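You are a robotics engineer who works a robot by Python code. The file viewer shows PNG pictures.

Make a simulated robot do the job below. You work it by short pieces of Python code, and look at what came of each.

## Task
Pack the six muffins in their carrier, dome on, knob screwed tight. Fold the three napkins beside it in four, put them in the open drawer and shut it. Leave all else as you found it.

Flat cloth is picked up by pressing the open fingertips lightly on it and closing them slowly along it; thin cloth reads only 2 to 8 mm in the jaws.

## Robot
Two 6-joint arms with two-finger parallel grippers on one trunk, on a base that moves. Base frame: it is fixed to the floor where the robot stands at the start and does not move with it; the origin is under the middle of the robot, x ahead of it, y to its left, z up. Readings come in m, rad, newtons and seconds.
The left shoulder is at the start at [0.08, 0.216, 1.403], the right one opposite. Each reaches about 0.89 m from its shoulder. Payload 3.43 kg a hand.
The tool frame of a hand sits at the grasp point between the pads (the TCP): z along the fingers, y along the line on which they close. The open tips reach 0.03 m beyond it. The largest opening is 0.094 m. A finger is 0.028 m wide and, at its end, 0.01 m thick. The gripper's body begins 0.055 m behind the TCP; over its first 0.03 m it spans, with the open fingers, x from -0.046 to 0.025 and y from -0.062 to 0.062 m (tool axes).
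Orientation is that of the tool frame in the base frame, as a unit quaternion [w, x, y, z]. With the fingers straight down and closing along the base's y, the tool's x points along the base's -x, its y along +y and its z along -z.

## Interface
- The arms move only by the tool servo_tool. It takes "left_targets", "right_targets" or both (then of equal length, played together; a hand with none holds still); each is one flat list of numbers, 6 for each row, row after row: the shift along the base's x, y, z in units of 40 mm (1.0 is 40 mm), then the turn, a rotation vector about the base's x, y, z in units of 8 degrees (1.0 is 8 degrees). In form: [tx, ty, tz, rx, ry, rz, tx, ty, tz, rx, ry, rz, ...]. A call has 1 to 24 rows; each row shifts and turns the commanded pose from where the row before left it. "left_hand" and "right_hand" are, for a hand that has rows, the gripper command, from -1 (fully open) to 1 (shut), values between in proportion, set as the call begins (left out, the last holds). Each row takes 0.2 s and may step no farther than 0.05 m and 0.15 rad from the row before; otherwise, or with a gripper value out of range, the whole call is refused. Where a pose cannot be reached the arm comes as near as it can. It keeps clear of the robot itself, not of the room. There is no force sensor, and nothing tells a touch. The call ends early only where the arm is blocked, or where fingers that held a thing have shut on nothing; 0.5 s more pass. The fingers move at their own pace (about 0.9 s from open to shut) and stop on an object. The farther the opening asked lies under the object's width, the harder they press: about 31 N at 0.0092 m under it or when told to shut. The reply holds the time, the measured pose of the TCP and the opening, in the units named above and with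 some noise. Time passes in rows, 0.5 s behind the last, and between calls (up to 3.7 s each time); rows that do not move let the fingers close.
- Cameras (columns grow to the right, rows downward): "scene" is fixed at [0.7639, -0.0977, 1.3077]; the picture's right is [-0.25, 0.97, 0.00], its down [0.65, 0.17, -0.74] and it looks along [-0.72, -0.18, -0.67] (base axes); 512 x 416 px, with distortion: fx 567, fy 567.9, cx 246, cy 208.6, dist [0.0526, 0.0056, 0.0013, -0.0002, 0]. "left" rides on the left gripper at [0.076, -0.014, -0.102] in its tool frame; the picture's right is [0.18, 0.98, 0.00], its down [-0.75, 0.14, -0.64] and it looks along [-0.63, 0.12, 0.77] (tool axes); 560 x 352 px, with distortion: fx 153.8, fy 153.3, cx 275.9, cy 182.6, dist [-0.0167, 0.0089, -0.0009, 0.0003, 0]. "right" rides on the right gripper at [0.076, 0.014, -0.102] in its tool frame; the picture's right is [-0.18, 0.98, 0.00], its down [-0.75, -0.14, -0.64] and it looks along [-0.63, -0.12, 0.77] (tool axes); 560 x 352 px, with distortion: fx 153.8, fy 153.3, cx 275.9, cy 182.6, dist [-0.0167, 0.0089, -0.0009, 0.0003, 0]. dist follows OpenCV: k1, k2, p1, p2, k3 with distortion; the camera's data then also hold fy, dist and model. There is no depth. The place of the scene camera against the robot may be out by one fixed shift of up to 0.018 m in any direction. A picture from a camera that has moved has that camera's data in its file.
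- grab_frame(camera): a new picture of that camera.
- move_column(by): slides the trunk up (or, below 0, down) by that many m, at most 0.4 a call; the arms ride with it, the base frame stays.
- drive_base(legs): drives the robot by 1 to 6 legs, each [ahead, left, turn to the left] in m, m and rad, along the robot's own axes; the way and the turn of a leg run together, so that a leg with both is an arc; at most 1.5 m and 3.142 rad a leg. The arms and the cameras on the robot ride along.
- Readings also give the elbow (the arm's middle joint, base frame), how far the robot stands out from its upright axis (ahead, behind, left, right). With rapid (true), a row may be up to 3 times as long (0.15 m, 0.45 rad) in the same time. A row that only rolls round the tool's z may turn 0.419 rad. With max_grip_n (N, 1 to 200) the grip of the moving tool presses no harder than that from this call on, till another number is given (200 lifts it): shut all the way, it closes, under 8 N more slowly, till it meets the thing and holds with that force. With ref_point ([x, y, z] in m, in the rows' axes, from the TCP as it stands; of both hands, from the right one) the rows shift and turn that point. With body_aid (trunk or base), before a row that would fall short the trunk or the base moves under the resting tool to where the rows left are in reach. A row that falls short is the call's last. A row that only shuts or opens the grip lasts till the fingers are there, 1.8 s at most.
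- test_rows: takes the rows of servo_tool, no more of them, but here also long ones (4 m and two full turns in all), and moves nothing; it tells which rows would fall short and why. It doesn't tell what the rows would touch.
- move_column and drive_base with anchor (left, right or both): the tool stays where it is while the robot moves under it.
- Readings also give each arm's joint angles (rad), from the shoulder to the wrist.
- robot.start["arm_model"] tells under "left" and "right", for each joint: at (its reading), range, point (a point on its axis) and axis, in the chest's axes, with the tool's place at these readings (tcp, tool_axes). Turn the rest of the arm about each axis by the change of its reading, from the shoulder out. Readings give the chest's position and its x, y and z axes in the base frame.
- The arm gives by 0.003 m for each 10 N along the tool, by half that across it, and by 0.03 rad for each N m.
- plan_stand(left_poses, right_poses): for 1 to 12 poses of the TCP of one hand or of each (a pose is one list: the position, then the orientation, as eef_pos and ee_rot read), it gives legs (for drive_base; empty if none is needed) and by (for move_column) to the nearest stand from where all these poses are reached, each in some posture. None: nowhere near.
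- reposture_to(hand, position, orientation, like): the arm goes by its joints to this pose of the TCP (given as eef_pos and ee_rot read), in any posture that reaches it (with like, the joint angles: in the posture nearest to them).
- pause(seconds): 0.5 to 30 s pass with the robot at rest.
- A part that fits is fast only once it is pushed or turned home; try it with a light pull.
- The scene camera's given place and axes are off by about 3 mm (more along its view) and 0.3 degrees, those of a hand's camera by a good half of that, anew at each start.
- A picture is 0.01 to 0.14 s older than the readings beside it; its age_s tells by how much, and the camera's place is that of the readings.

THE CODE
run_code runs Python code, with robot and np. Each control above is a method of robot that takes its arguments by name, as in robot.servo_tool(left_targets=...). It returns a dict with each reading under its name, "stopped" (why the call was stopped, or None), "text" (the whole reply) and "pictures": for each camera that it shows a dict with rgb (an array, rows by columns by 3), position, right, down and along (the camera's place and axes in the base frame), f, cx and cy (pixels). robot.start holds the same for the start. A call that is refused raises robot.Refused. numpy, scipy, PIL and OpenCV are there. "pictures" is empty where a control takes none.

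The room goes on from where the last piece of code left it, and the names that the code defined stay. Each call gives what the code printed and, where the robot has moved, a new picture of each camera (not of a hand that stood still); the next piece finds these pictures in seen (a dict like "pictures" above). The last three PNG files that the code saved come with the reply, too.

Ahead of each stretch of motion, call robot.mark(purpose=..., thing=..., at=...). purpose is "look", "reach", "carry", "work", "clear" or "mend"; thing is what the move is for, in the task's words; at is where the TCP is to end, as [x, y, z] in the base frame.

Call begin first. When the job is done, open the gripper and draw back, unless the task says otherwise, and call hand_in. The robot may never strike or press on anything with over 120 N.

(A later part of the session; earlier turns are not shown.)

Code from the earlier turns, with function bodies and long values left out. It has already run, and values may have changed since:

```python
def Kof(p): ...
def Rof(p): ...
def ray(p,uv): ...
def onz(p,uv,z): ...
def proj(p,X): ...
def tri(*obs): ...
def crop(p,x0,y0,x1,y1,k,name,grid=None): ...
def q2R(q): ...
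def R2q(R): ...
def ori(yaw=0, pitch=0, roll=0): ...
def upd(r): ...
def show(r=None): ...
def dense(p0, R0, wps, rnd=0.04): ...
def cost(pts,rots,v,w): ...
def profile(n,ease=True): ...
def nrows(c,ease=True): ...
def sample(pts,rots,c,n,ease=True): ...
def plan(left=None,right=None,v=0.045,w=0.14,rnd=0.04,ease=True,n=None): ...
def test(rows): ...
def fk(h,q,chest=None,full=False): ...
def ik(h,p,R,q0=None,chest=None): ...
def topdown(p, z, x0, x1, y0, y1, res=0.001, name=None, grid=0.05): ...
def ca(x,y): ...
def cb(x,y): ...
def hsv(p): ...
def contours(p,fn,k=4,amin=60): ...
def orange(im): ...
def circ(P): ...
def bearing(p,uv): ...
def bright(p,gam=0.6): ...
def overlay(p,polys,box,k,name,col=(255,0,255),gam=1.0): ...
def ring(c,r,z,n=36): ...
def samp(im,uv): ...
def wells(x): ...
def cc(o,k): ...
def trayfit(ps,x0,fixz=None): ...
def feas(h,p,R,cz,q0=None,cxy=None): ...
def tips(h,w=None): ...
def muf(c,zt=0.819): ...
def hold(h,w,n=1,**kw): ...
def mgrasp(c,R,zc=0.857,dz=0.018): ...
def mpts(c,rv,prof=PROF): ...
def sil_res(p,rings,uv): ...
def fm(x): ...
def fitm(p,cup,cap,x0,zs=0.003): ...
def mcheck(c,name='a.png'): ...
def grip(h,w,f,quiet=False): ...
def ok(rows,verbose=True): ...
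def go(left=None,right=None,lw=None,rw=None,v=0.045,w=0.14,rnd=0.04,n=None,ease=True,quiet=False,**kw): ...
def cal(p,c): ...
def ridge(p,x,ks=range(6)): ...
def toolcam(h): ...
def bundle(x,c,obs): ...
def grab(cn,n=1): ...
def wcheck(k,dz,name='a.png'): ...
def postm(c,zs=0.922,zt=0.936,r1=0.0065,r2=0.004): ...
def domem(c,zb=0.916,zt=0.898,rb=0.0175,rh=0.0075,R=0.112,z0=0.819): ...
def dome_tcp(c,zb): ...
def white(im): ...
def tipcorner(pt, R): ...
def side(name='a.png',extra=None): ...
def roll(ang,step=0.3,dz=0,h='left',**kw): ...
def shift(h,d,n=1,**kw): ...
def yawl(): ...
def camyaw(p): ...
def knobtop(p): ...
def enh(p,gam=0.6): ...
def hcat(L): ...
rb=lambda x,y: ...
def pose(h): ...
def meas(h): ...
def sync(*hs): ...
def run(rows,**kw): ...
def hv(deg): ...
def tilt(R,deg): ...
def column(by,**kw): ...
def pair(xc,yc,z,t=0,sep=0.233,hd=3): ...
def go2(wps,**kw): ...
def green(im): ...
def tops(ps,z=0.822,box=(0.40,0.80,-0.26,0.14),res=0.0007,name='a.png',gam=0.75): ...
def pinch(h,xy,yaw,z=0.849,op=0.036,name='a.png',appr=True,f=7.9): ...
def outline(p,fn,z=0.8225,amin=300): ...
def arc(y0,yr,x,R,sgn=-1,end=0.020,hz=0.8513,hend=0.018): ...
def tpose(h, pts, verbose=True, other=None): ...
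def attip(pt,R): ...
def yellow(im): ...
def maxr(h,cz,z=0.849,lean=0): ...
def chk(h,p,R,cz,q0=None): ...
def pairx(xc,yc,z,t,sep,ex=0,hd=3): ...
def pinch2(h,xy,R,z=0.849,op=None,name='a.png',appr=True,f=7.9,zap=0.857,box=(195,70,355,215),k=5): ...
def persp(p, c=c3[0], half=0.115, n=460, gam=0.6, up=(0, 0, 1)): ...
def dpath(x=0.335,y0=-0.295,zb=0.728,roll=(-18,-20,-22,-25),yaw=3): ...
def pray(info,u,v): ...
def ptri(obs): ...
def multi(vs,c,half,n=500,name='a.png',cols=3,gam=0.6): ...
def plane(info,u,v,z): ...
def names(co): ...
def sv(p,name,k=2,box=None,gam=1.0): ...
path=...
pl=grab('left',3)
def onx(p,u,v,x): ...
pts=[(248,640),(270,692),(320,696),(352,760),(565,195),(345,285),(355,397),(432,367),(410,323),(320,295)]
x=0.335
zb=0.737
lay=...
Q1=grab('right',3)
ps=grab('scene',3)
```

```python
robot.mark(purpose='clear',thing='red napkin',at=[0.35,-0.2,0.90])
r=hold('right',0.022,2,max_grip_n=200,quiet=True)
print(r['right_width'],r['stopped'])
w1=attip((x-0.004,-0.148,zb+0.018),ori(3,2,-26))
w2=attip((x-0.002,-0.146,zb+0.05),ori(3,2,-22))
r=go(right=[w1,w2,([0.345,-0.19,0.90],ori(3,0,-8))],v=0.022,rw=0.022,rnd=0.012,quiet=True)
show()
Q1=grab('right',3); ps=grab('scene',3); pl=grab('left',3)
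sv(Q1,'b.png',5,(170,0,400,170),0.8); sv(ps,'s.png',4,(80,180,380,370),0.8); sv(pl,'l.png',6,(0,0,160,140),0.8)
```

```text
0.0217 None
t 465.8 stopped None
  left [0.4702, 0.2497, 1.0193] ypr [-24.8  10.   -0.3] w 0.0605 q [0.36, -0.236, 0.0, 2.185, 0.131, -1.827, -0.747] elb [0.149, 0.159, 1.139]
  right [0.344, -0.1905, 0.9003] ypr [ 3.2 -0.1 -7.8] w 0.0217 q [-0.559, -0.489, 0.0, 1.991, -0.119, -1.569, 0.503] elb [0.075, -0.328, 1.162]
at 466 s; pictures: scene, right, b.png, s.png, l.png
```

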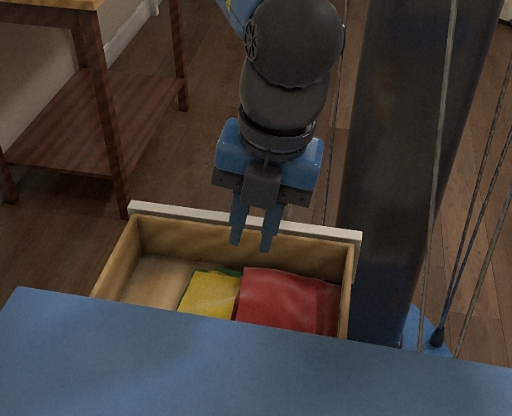

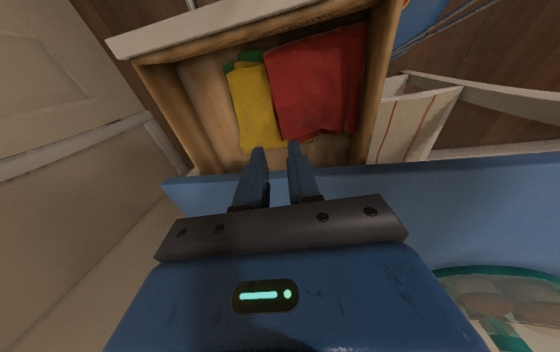

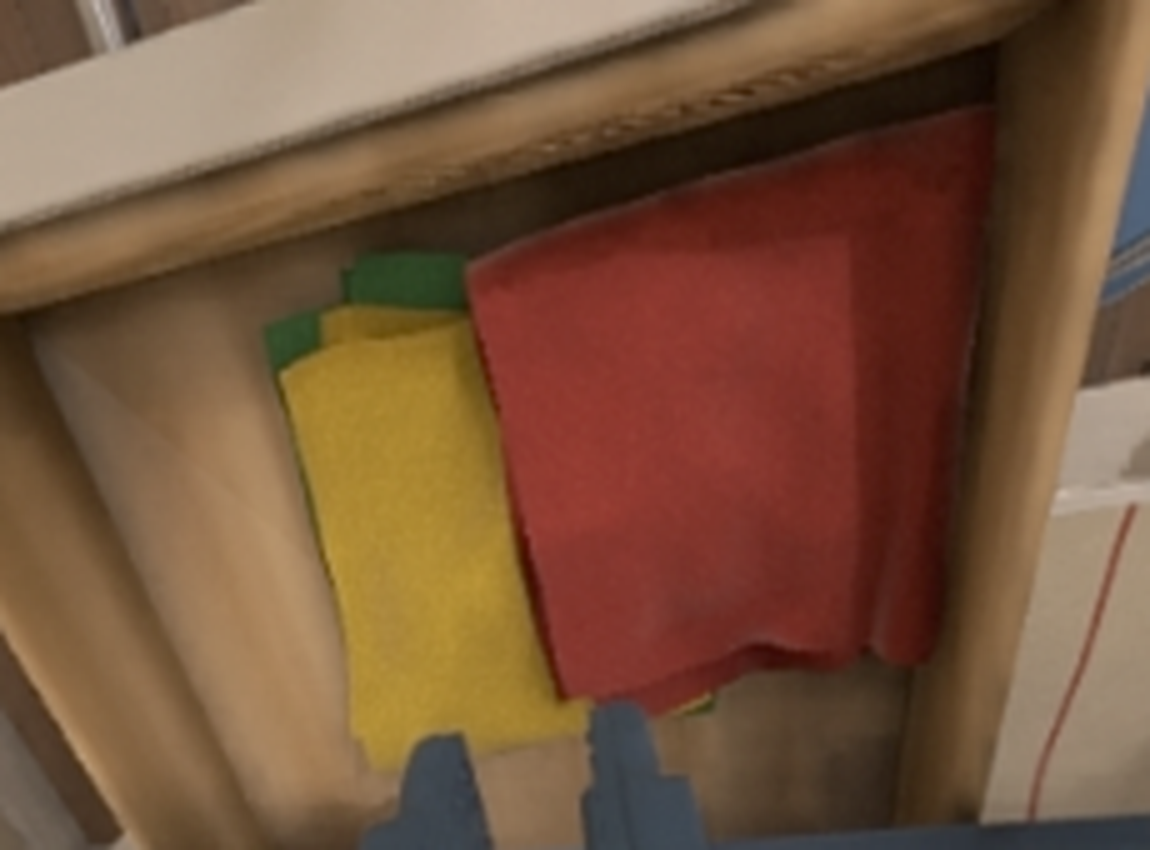

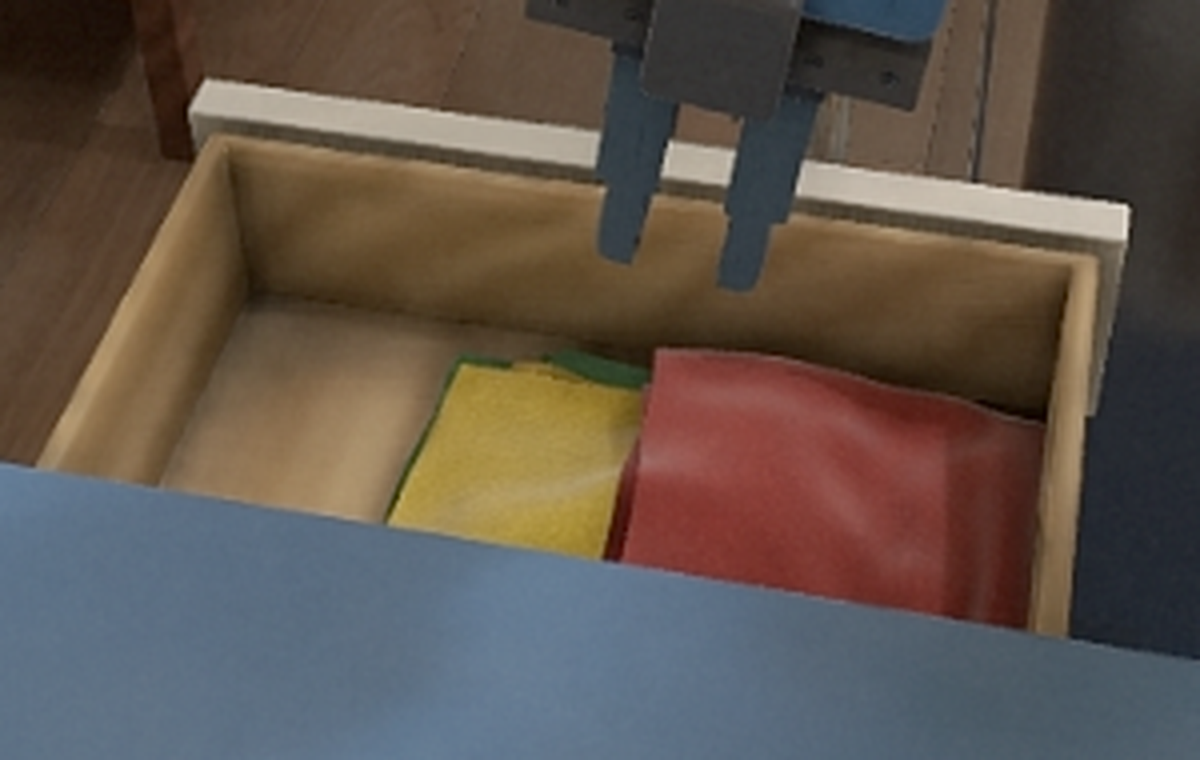

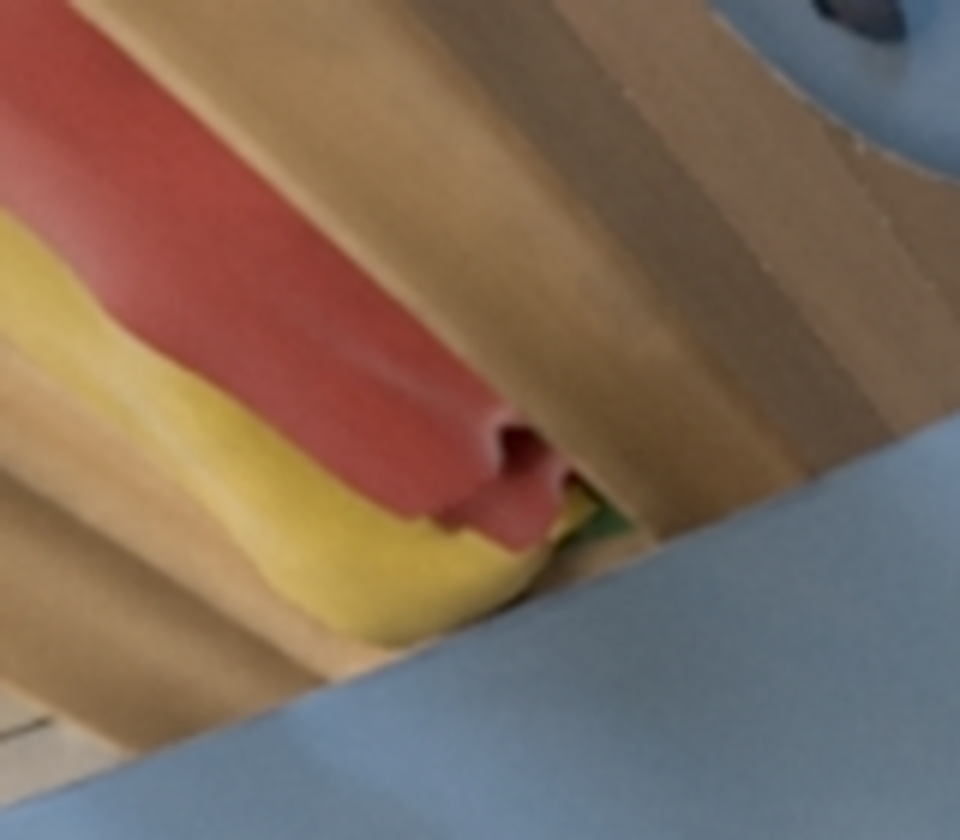

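```python
Q1=grab('right',4); ps=grab('scene',4); pl=grab('left',4)
t=tops([Q1,ps],0.735,(0.2,0.46,-0.42,-0.04),0.0006,'t.png',0.7)
sv(Q1,'b.png',4,(90,0,470,200),0.7)
```

```text
at 466 s; pictures: t.png, b.png
```

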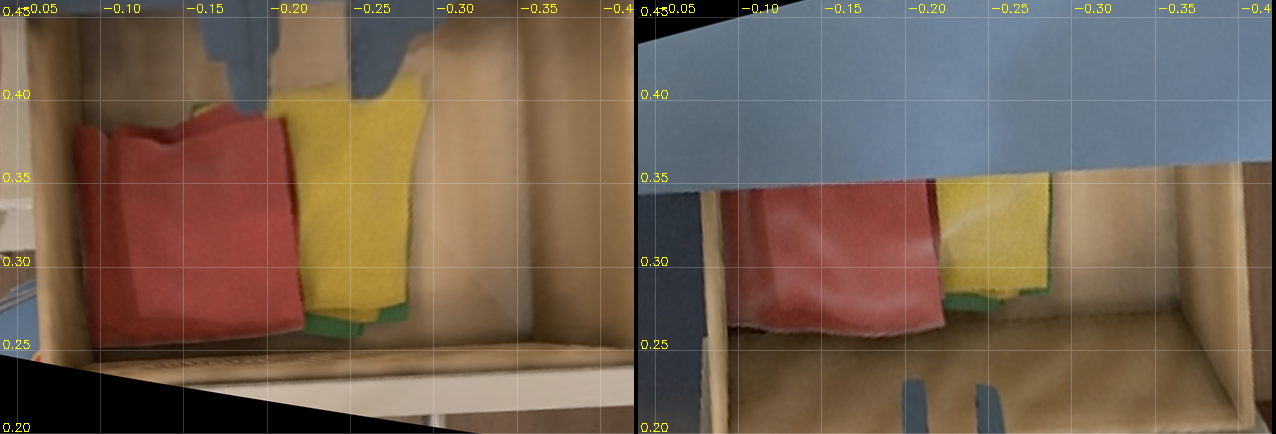

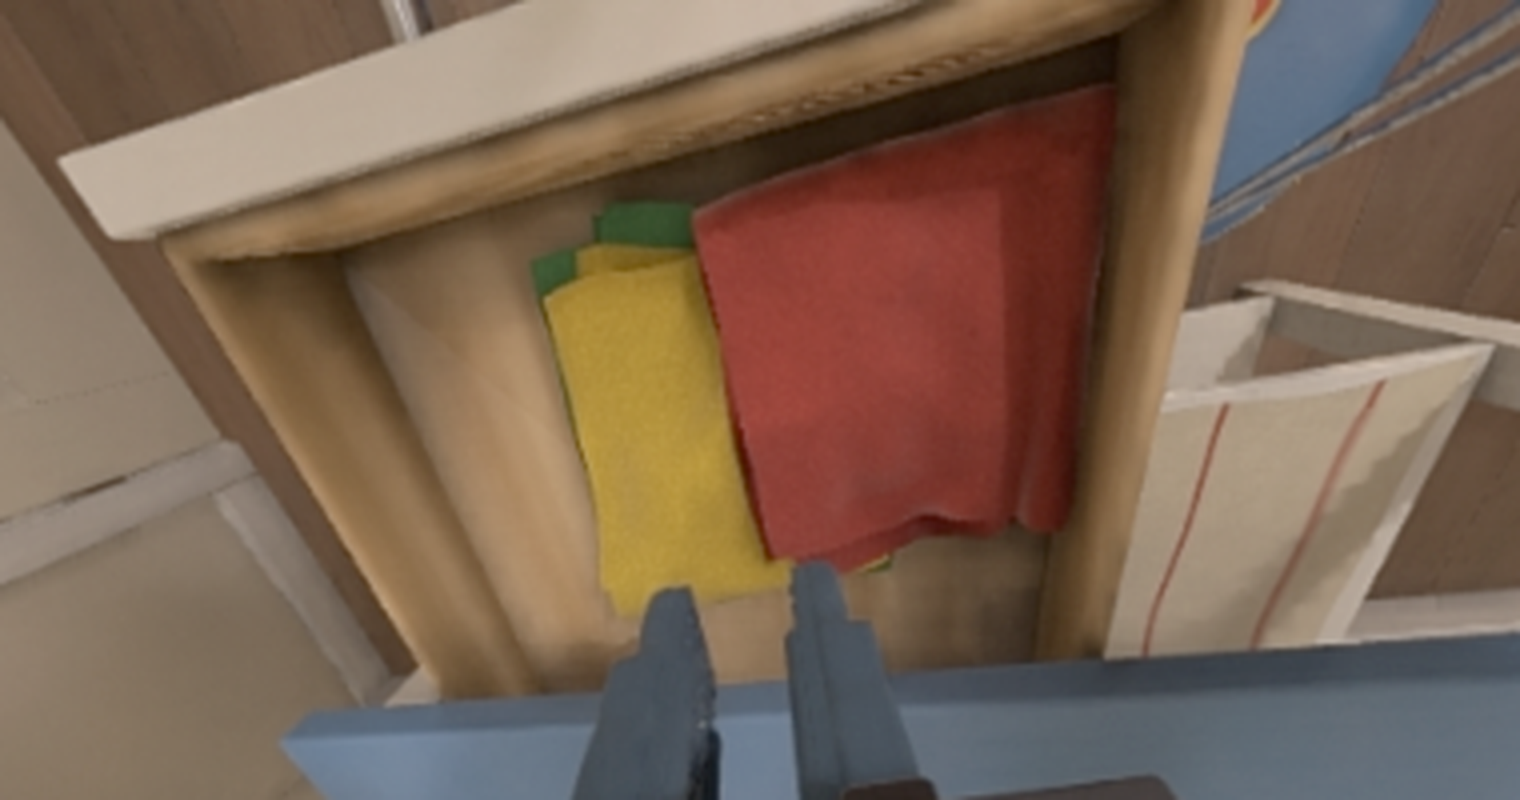

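```python
SP=robot.start['pictures']
print(SP.keys(), {k:np.round(v['position'],3) for k,v in SP.items()})
sv(SP['scene'],'s.png',2,None,0.8); sv(SP['right'],'r.png',3,None,0.8)
print({k:robot.start[k] for k in robot.start if k not in('pictures','arm_model','text')})
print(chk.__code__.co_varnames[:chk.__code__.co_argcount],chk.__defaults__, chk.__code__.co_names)
```

```text
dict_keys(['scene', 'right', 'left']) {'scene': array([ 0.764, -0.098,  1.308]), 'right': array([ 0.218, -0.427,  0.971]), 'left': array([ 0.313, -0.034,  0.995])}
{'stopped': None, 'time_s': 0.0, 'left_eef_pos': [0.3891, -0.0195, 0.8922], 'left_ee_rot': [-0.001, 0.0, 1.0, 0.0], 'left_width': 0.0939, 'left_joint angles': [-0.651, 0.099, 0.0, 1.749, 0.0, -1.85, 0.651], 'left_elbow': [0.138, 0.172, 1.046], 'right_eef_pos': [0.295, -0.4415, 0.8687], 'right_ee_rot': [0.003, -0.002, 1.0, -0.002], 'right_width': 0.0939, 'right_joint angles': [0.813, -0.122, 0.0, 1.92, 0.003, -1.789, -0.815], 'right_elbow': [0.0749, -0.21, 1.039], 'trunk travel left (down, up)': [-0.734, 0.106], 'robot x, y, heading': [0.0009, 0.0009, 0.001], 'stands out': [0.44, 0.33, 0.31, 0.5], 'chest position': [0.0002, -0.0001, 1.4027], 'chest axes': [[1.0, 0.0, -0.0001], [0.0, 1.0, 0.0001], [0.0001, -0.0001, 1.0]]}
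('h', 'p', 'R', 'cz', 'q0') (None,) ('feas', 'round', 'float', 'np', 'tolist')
at 466 s; pictures: s.png, r.png
```

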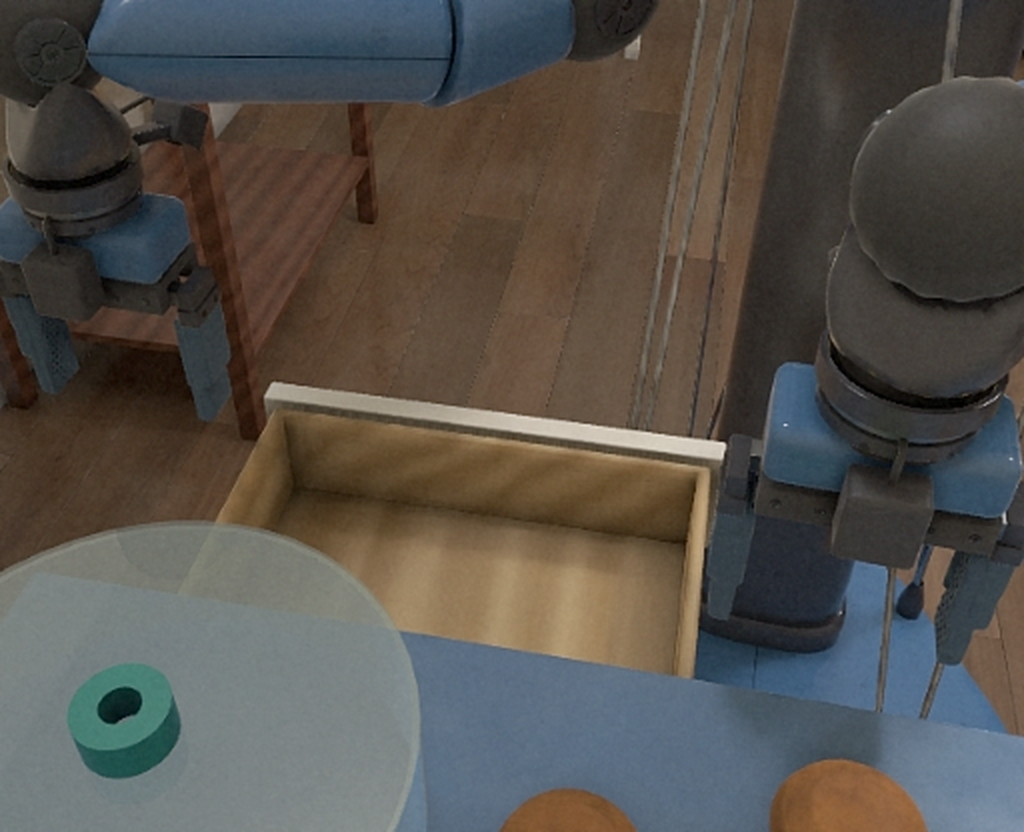

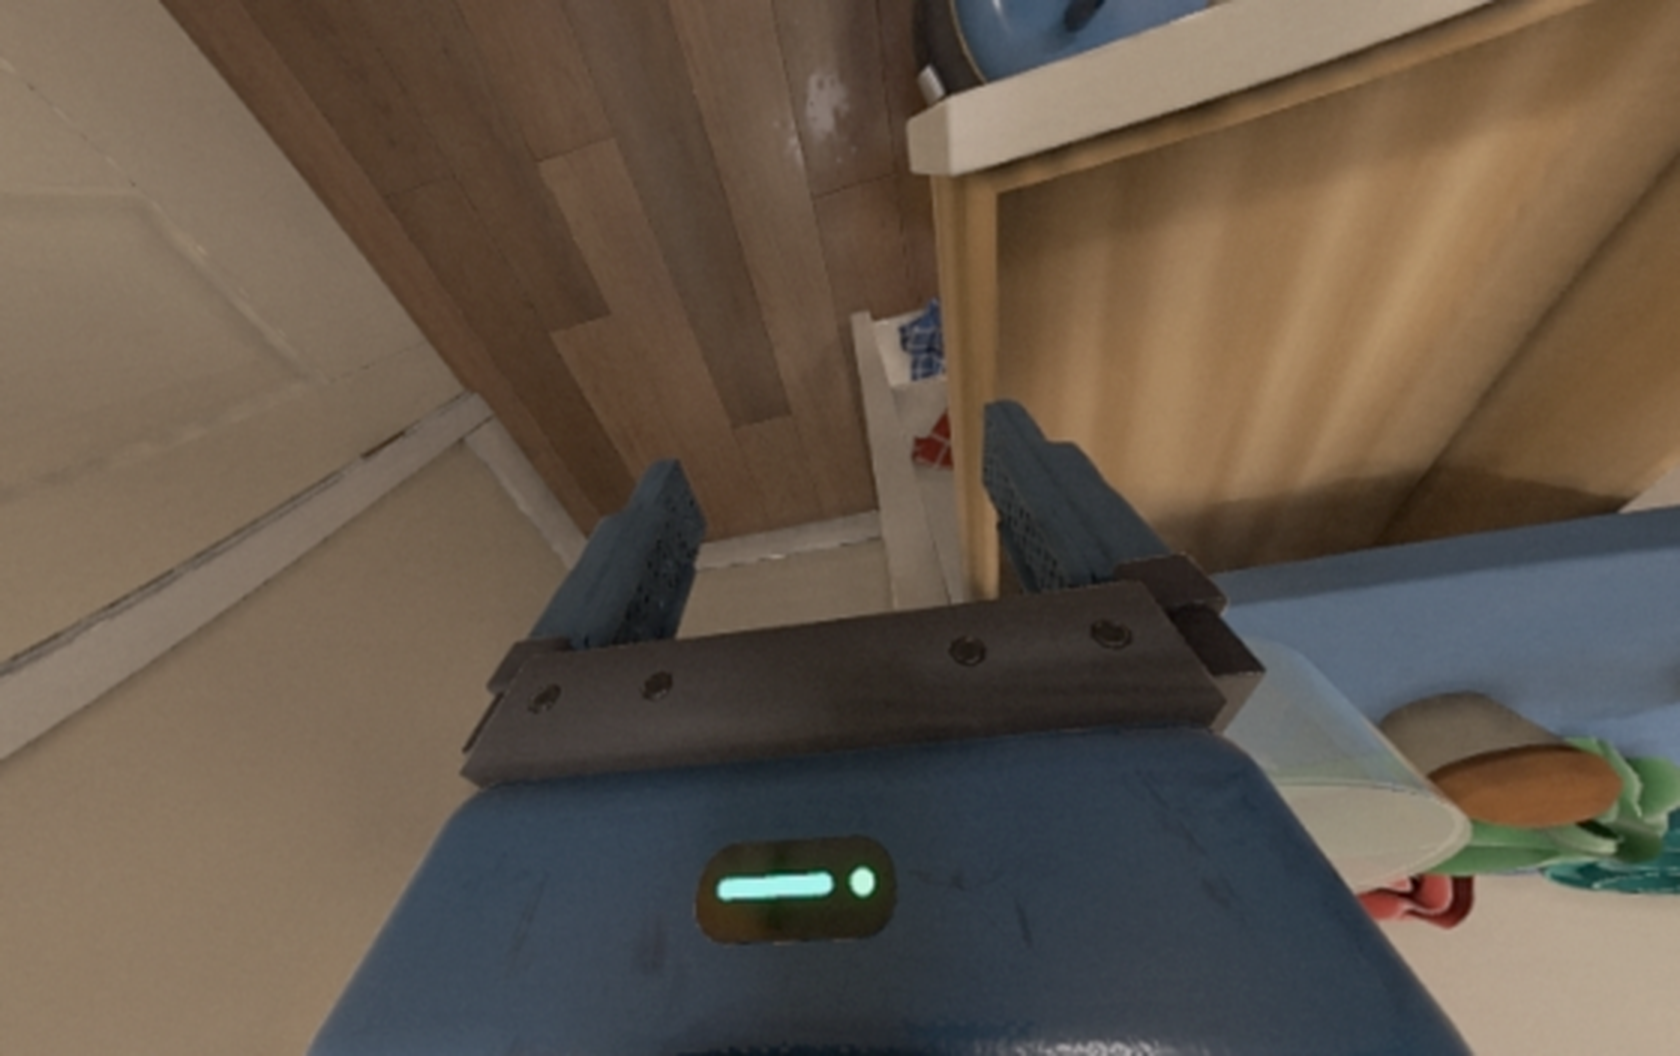

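```python
for d in (0.12,0.16,0.19,0.22):
    print('back',d)
    for xx,pit in ((0.155,5),(0.18,8),(0.25,14),(0.32,20),(0.385,25)):
        yy=-0.24+(xx-0.19)*0.0524
        print('  ',xx,pit,chk('right',np.array([xx+d,yy,0.76]),ori(3,pit,0),1.499))
for uv in ((225,420),(185,110),(10,200),(315,28),(500,20),(511,200),(330,100)):
    print(uv,np.round(onz(ps,uv,0.0),2))
```

```text
back 0.12
   0.155 5 (0.0, [-0.19, -0.59, 1.55, -0.02, -0.87, 0.15])
   0.18 8 (0.0, [-0.17, -0.56, 1.53, -0.02, -0.83, 0.13])
   0.25 14 (0.0, [-0.12, -0.45, 1.47, -0.02, -0.78, 0.09])
   0.32 20 (0.0, [-0.1, -0.32, 1.37, -0.03, -0.7, 0.07])
   0.385 25 (0.0, [-0.09, -0.19, 1.23, -0.03, -0.61, 0.06])
back 0.16
   0.155 5 (0.0, [-0.12, -0.51, 1.52, -0.01, -0.92, 0.07])
   0.18 8 (0.0, [-0.11, -0.47, 1.5, -0.01, -0.88, 0.07])
   0.25 14 (0.0, [-0.09, -0.35, 1.41, -0.01, -0.82, 0.05])
   0.32 20 (0.0, [-0.08, -0.22, 1.29, -0.02, -0.72, 0.04])
   0.385 25 (0.0, [-0.08, -0.08, 1.13, -0.02, -0.62, 0.04])
back 0.19
   0.155 5 (0.0, [-0.09, -0.44, 1.49, -0.0, -0.96, 0.04])
   0.18 8 (0.0, [-0.09, -0.41, 1.46, -0.01, -0.92, 0.04])
   0.25 14 (0.0, [-0.08, -0.28, 1.36, -0.01, -0.84, 0.03])
   0.32 20 (0.0, [-0.07, -0.14, 1.22, -0.01, -0.73, 0.03])
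   0.385 25 (0.0, [-0.07, 0.01, 1.04, -0.01, -0.61, 0.03])
back 0.22
   0.155 5 (0.0, [-0.08, -0.37, 1.45, -0.0, -0.99, 0.03])
   0.18 8 (0.0, [-0.07, -0.33, 1.42, -0.0, -0.94, 0.02])
   0.25 14 (0.0, [-0.07, -0.21, 1.3, -0.01, -0.85, 0.02])
   0.32 20 (0.0, [-0.07, -0.06, 1.14, -0.01, -0.73, 0.02])
   0.385 25 (0.0, [-0.06, 0.1, 0.92, -0.01, -0.59, 0.02])
(225, 420) [ 0.11 -0.31  0.  ]
(185, 110) [-1.18 -0.86  0.  ]
(10, 200) [-0.48 -1.25  0.  ]
(315, 28) [-2.1  -0.46  0.  ]
(500, 20) [-2.42  0.48  0.  ]
(511, 200) [-0.91  0.42 -0.  ]
(330, 100) [-1.41 -0.28  0.  ]
at 466 s; pictures: none, as the robot has not moved
```

```python
robot.mark(purpose='reach',thing='drawer',at=[0.16,-0.24,0.76])
r=robot.drive_base(legs=[[-0.16,0,0]])
print(r['text'])
upd(r); sync(); show()
Q1=grab('right',4); ps=grab('scene',4); pl=grab('left',4)
sv(Q1,'b.png',4,(90,0,470,220),0.8); sv(pl,'l.png',4,(0,0,380,220),0.8)
```

```text
time_s: 467.8
left_eef_pos: [0.3092, 0.2503, 1.0199]
left_ee_rot: [0.085, 0.214, 0.973, -0.021]
left_width: 0.0605
left_joint angles: [0.36, -0.236, 0.0, 2.185, 0.131, -1.827, -0.747]
left_elbow: [-0.011, 0.159, 1.139]
right_eef_pos: [0.1834, -0.1896, 0.9006]
right_ee_rot: [0.003, -0.029, 0.997, -0.069]
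right_width: 0.0217
right_joint angles: [-0.562, -0.489, 0.0, 1.991, -0.12, -1.569, 0.504]
right_elbow: [-0.084, -0.328, 1.162]
trunk travel left (down, up): [-0.831, 0.009]
robot x, y, heading: [-0.0452, -0.04, -0.007]
stands out: [0.39, 0.39, 0.36, 0.36]
chest position: [-0.0483, -0.0393, 1.4994]
chest axes: [[1.0, -0.0047, 0.0014], [0.0047, 1.0, 0.0001], [-0.0014, -0.0001, 1.0]]
t 467.8 stopped None
  left [0.3092, 0.2503, 1.0199] ypr [-24.8  10.   -0.3] w 0.0605 q [0.36, -0.236, 0.0, 2.185, 0.131, -1.827, -0.747] elb [-0.011, 0.159, 1.139]
  right [0.1834, -0.1896, 0.9006] ypr [ 3.3  0.1 -7.9] w 0.0217 q [-0.562, -0.489, 0.0, 1.991, -0.12, -1.569, 0.504] elb [-0.084, -0.328, 1.162]
at 468 s; pictures: scene, right, left, b.png, l.png
```

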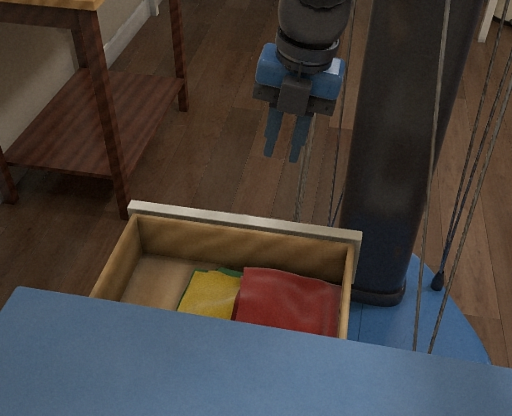

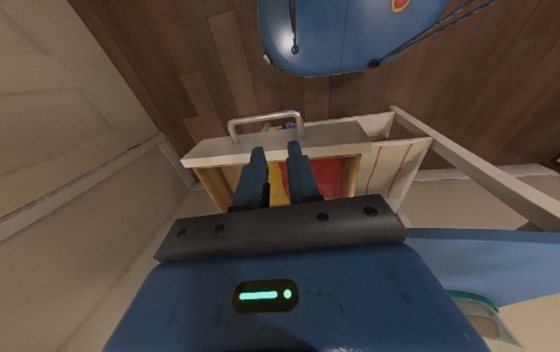

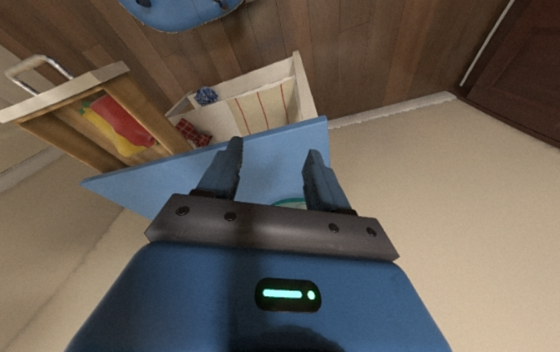

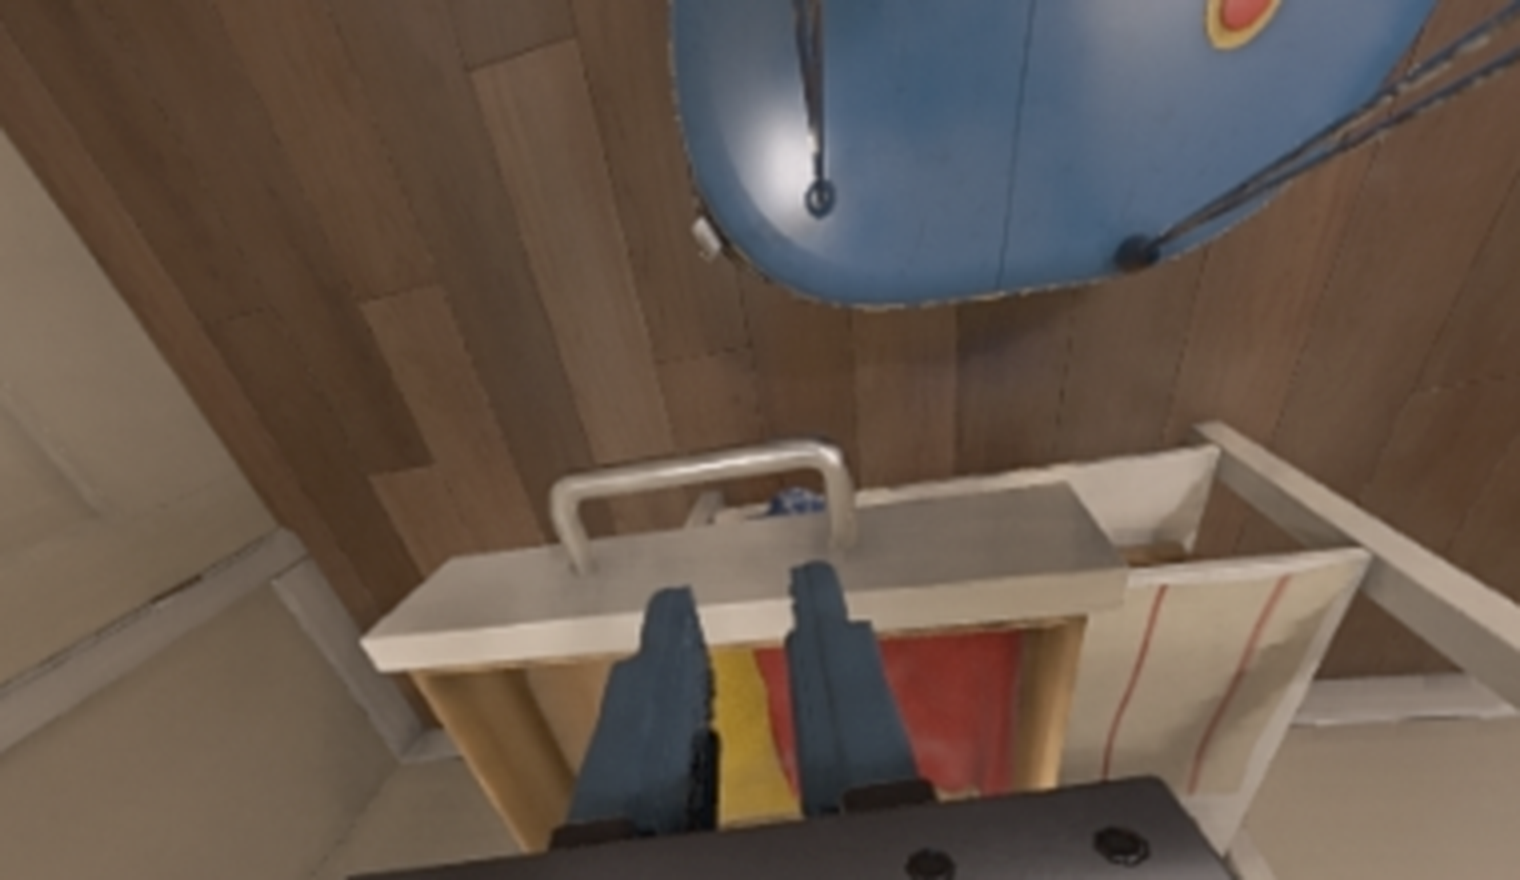

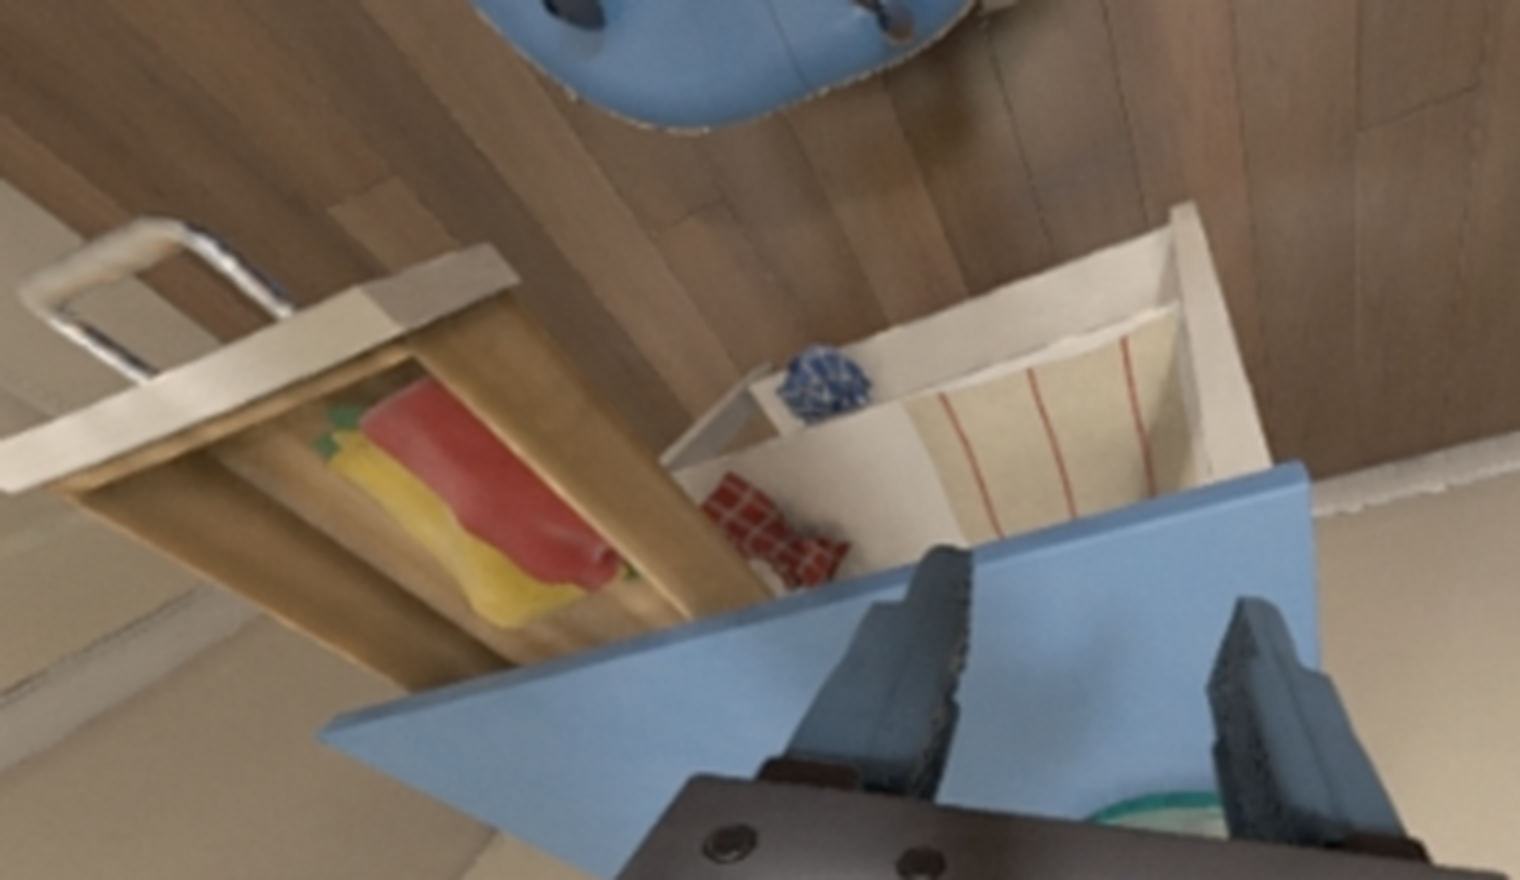

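```python
def cr(u,v,ox,oy,k=4): return (ox+(u+0.5)/k-0.5,oy+(v+0.5)/k-0.5)
def tri2(obs):
    A_=np.zeros((3,3));b_=np.zeros(3);L_=[]
    for p,uv in obs:
        o=np.array(p['position'],float); d=np.ravel(onz(p,uv,o[2]-0.3))-o; d/=np.linalg.norm(d)
        M_=np.eye(3)-np.outer(d,d);A_+=M_;b_+=M_@o;L_.append((o,M_))
    X=np.linalg.solve(A_,b_); return np.round(X,4),[round(float(np.linalg.norm(M_@(X-o))),4) for o,M_ in L_]
print('bar +y',tri2([(Q1,cr(830,454,90,0)),(pl,cr(165,234,0,0))]))
print('bar -y',tri2([(Q1,cr(566,493,90,0)),(pl,cr(35,297,0,0))]))
print('front top +y',tri2([(Q1,cr(1128,567,90,0)),(pl,cr(362,288,0,0)),(ps,(361.5,231.5))]))
print('front bot +y',tri2([(Q1,cr(1068,482,90,0)),(pl,cr(488,243,0,0))]))
print('front top -y',tri2([(Q1,cr(362,638,90,0)),(ps,(131.5,200.5))]))
for z_ in (0.73,0.74,0.745,0.75):
    print(z_,[np.round(onz(Q1,cr(u,v_,90,0),z_),4).tolist() for u,v_ in ((582,572),(842,552),(566,493),(830,454),(700,468))])
print('table corners',np.round(onz(pl,cr(1310,482,0,0),0.821),3),np.round(onz(pl,cr(320,738,0,0),0.821),3))
# rods
print('rod feet',np.round(onz(Q1,cr(820,198,90,0),0.25),3),np.round(onz(Q1,cr(1137,255,90,0),0.25),3))
```

```text
bar +y (array([ 0.1804, -0.1783,  0.7554]), [0.0014, 0.0014])
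bar -y (array([ 0.1861, -0.2911,  0.7473]), [0.0006, 0.0006])
front top +y (array([ 0.2153, -0.078 ,  0.789 ]), [0.0012, 0.0007, 0.0015])
front bot +y (array([ 0.215 , -0.077 ,  0.7073]), [0.0, 0.0])
front top -y (array([ 0.2302, -0.3929,  0.7867]), [0.0008, 0.0008])
0.73 [[0.2317, -0.3051, 0.73], [0.2304, -0.1758, 0.73], [0.1924, -0.3001, 0.73], [0.1867, -0.1792, 0.73], [0.1872, -0.2352, 0.73]]
0.74 [[0.227, -0.2999, 0.74], [0.2258, -0.1754, 0.74], [0.1891, -0.2951, 0.74], [0.1837, -0.1787, 0.74], [0.1842, -0.2327, 0.74]]
0.745 [[0.2247, -0.2973, 0.745], [0.2234, -0.1752, 0.745], [0.1875, -0.2926, 0.745], [0.1822, -0.1784, 0.745], [0.1827, -0.2314, 0.745]]
0.75 [[0.2223, -0.2947, 0.75], [0.2211, -0.175, 0.75], [0.1859, -0.2901, 0.75], [0.1807, -0.1782, 0.75], [0.1811, -0.2301, 0.75]]
table corners [0.386 0.327 0.821] [ 0.427 -0.429  0.821]
rod feet [ 0.105 -0.202  0.25 ] [0.184 0.081 0.25 ]
at 468 s; pictures: none, as the robot has not moved
```

```python
hd_=np.deg2rad(3.0); U=np.array([np.cos(hd_),np.sin(hd_),0]); BAR=np.array([0.183,-0.235,0.749])
def pushpose(s,th):
    t=np.deg2rad(th)
    zt_=U*np.sin(t)-np.array([0,0,np.cos(t)]); n_=U*np.cos(t)+np.array([0,0,np.sin(t)])
    return (BAR+s*U-0.016*zt_-0.017*n_, ori(3,th,0))
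a1=pushpose(-0.018,7)
r=go(right=[(a1[0]+np.array([0,0.004,0.055]),ori(3,5,-2)),a1,pushpose(-0.002,8)],v=0.03,rnd=0.012,quiet=True)
show()
Q0=grab('right',3)
robot.mark(purpose='work',thing='drawer',at=np.round(pushpose(0.194,22)[0],3).tolist())
r=go(right=[pushpose(0.08,14),pushpose(0.165,21)],v=0.018,quiet=True)
show(); print(pushpose(0.165,21)[0])
Q1=grab('right',4); ps=grab('scene',4); pl=grab('left',4)
sv(Q0,'a.png',3,None,0.8); sv(Q1,'b.png',3,None,0.8); sv(pl,'l.png',5,(0,0,280,220),0.8)
```

```text
right off command by [-0.001  -0.0002 -0.0014]
t 469.6 stopped None
  left [0.3104, 0.2504, 1.0195] ypr [-24.8  10.   -0.3] w 0.0605 q [0.36, -0.236, 0.0, 2.185, 0.131, -1.827, -0.747] elb [-0.011, 0.159, 1.138]
  right [0.161, -0.2363, 0.7611] ypr [2.8 7.9 0. ] w 0.0214 q [-0.176, -0.515, 0.0, 1.52, -0.021, -0.869, 0.136] elb [-0.111, -0.28, 1.166]
right off command by [-0.0023 -0.0005 -0.0025]
t 472.1 stopped None
  left [0.3107, 0.2502, 1.0195] ypr [-24.8  10.   -0.3] w 0.0605 q [0.36, -0.236, 0.0, 2.185, 0.131, -1.827, -0.747] elb [-0.011, 0.159, 1.138]
  right [0.3239, -0.228, 0.7553] ypr [ 3.  20.2  0. ] w 0.0217 q [-0.11, -0.201, 0.0, 1.255, -0.028, -0.702, 0.072] elb [-0.003, -0.259, 1.137]
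[ 0.3262 -0.2275  0.7578]
at 472 s; pictures: scene, right, a.png, b.png, l.png
```

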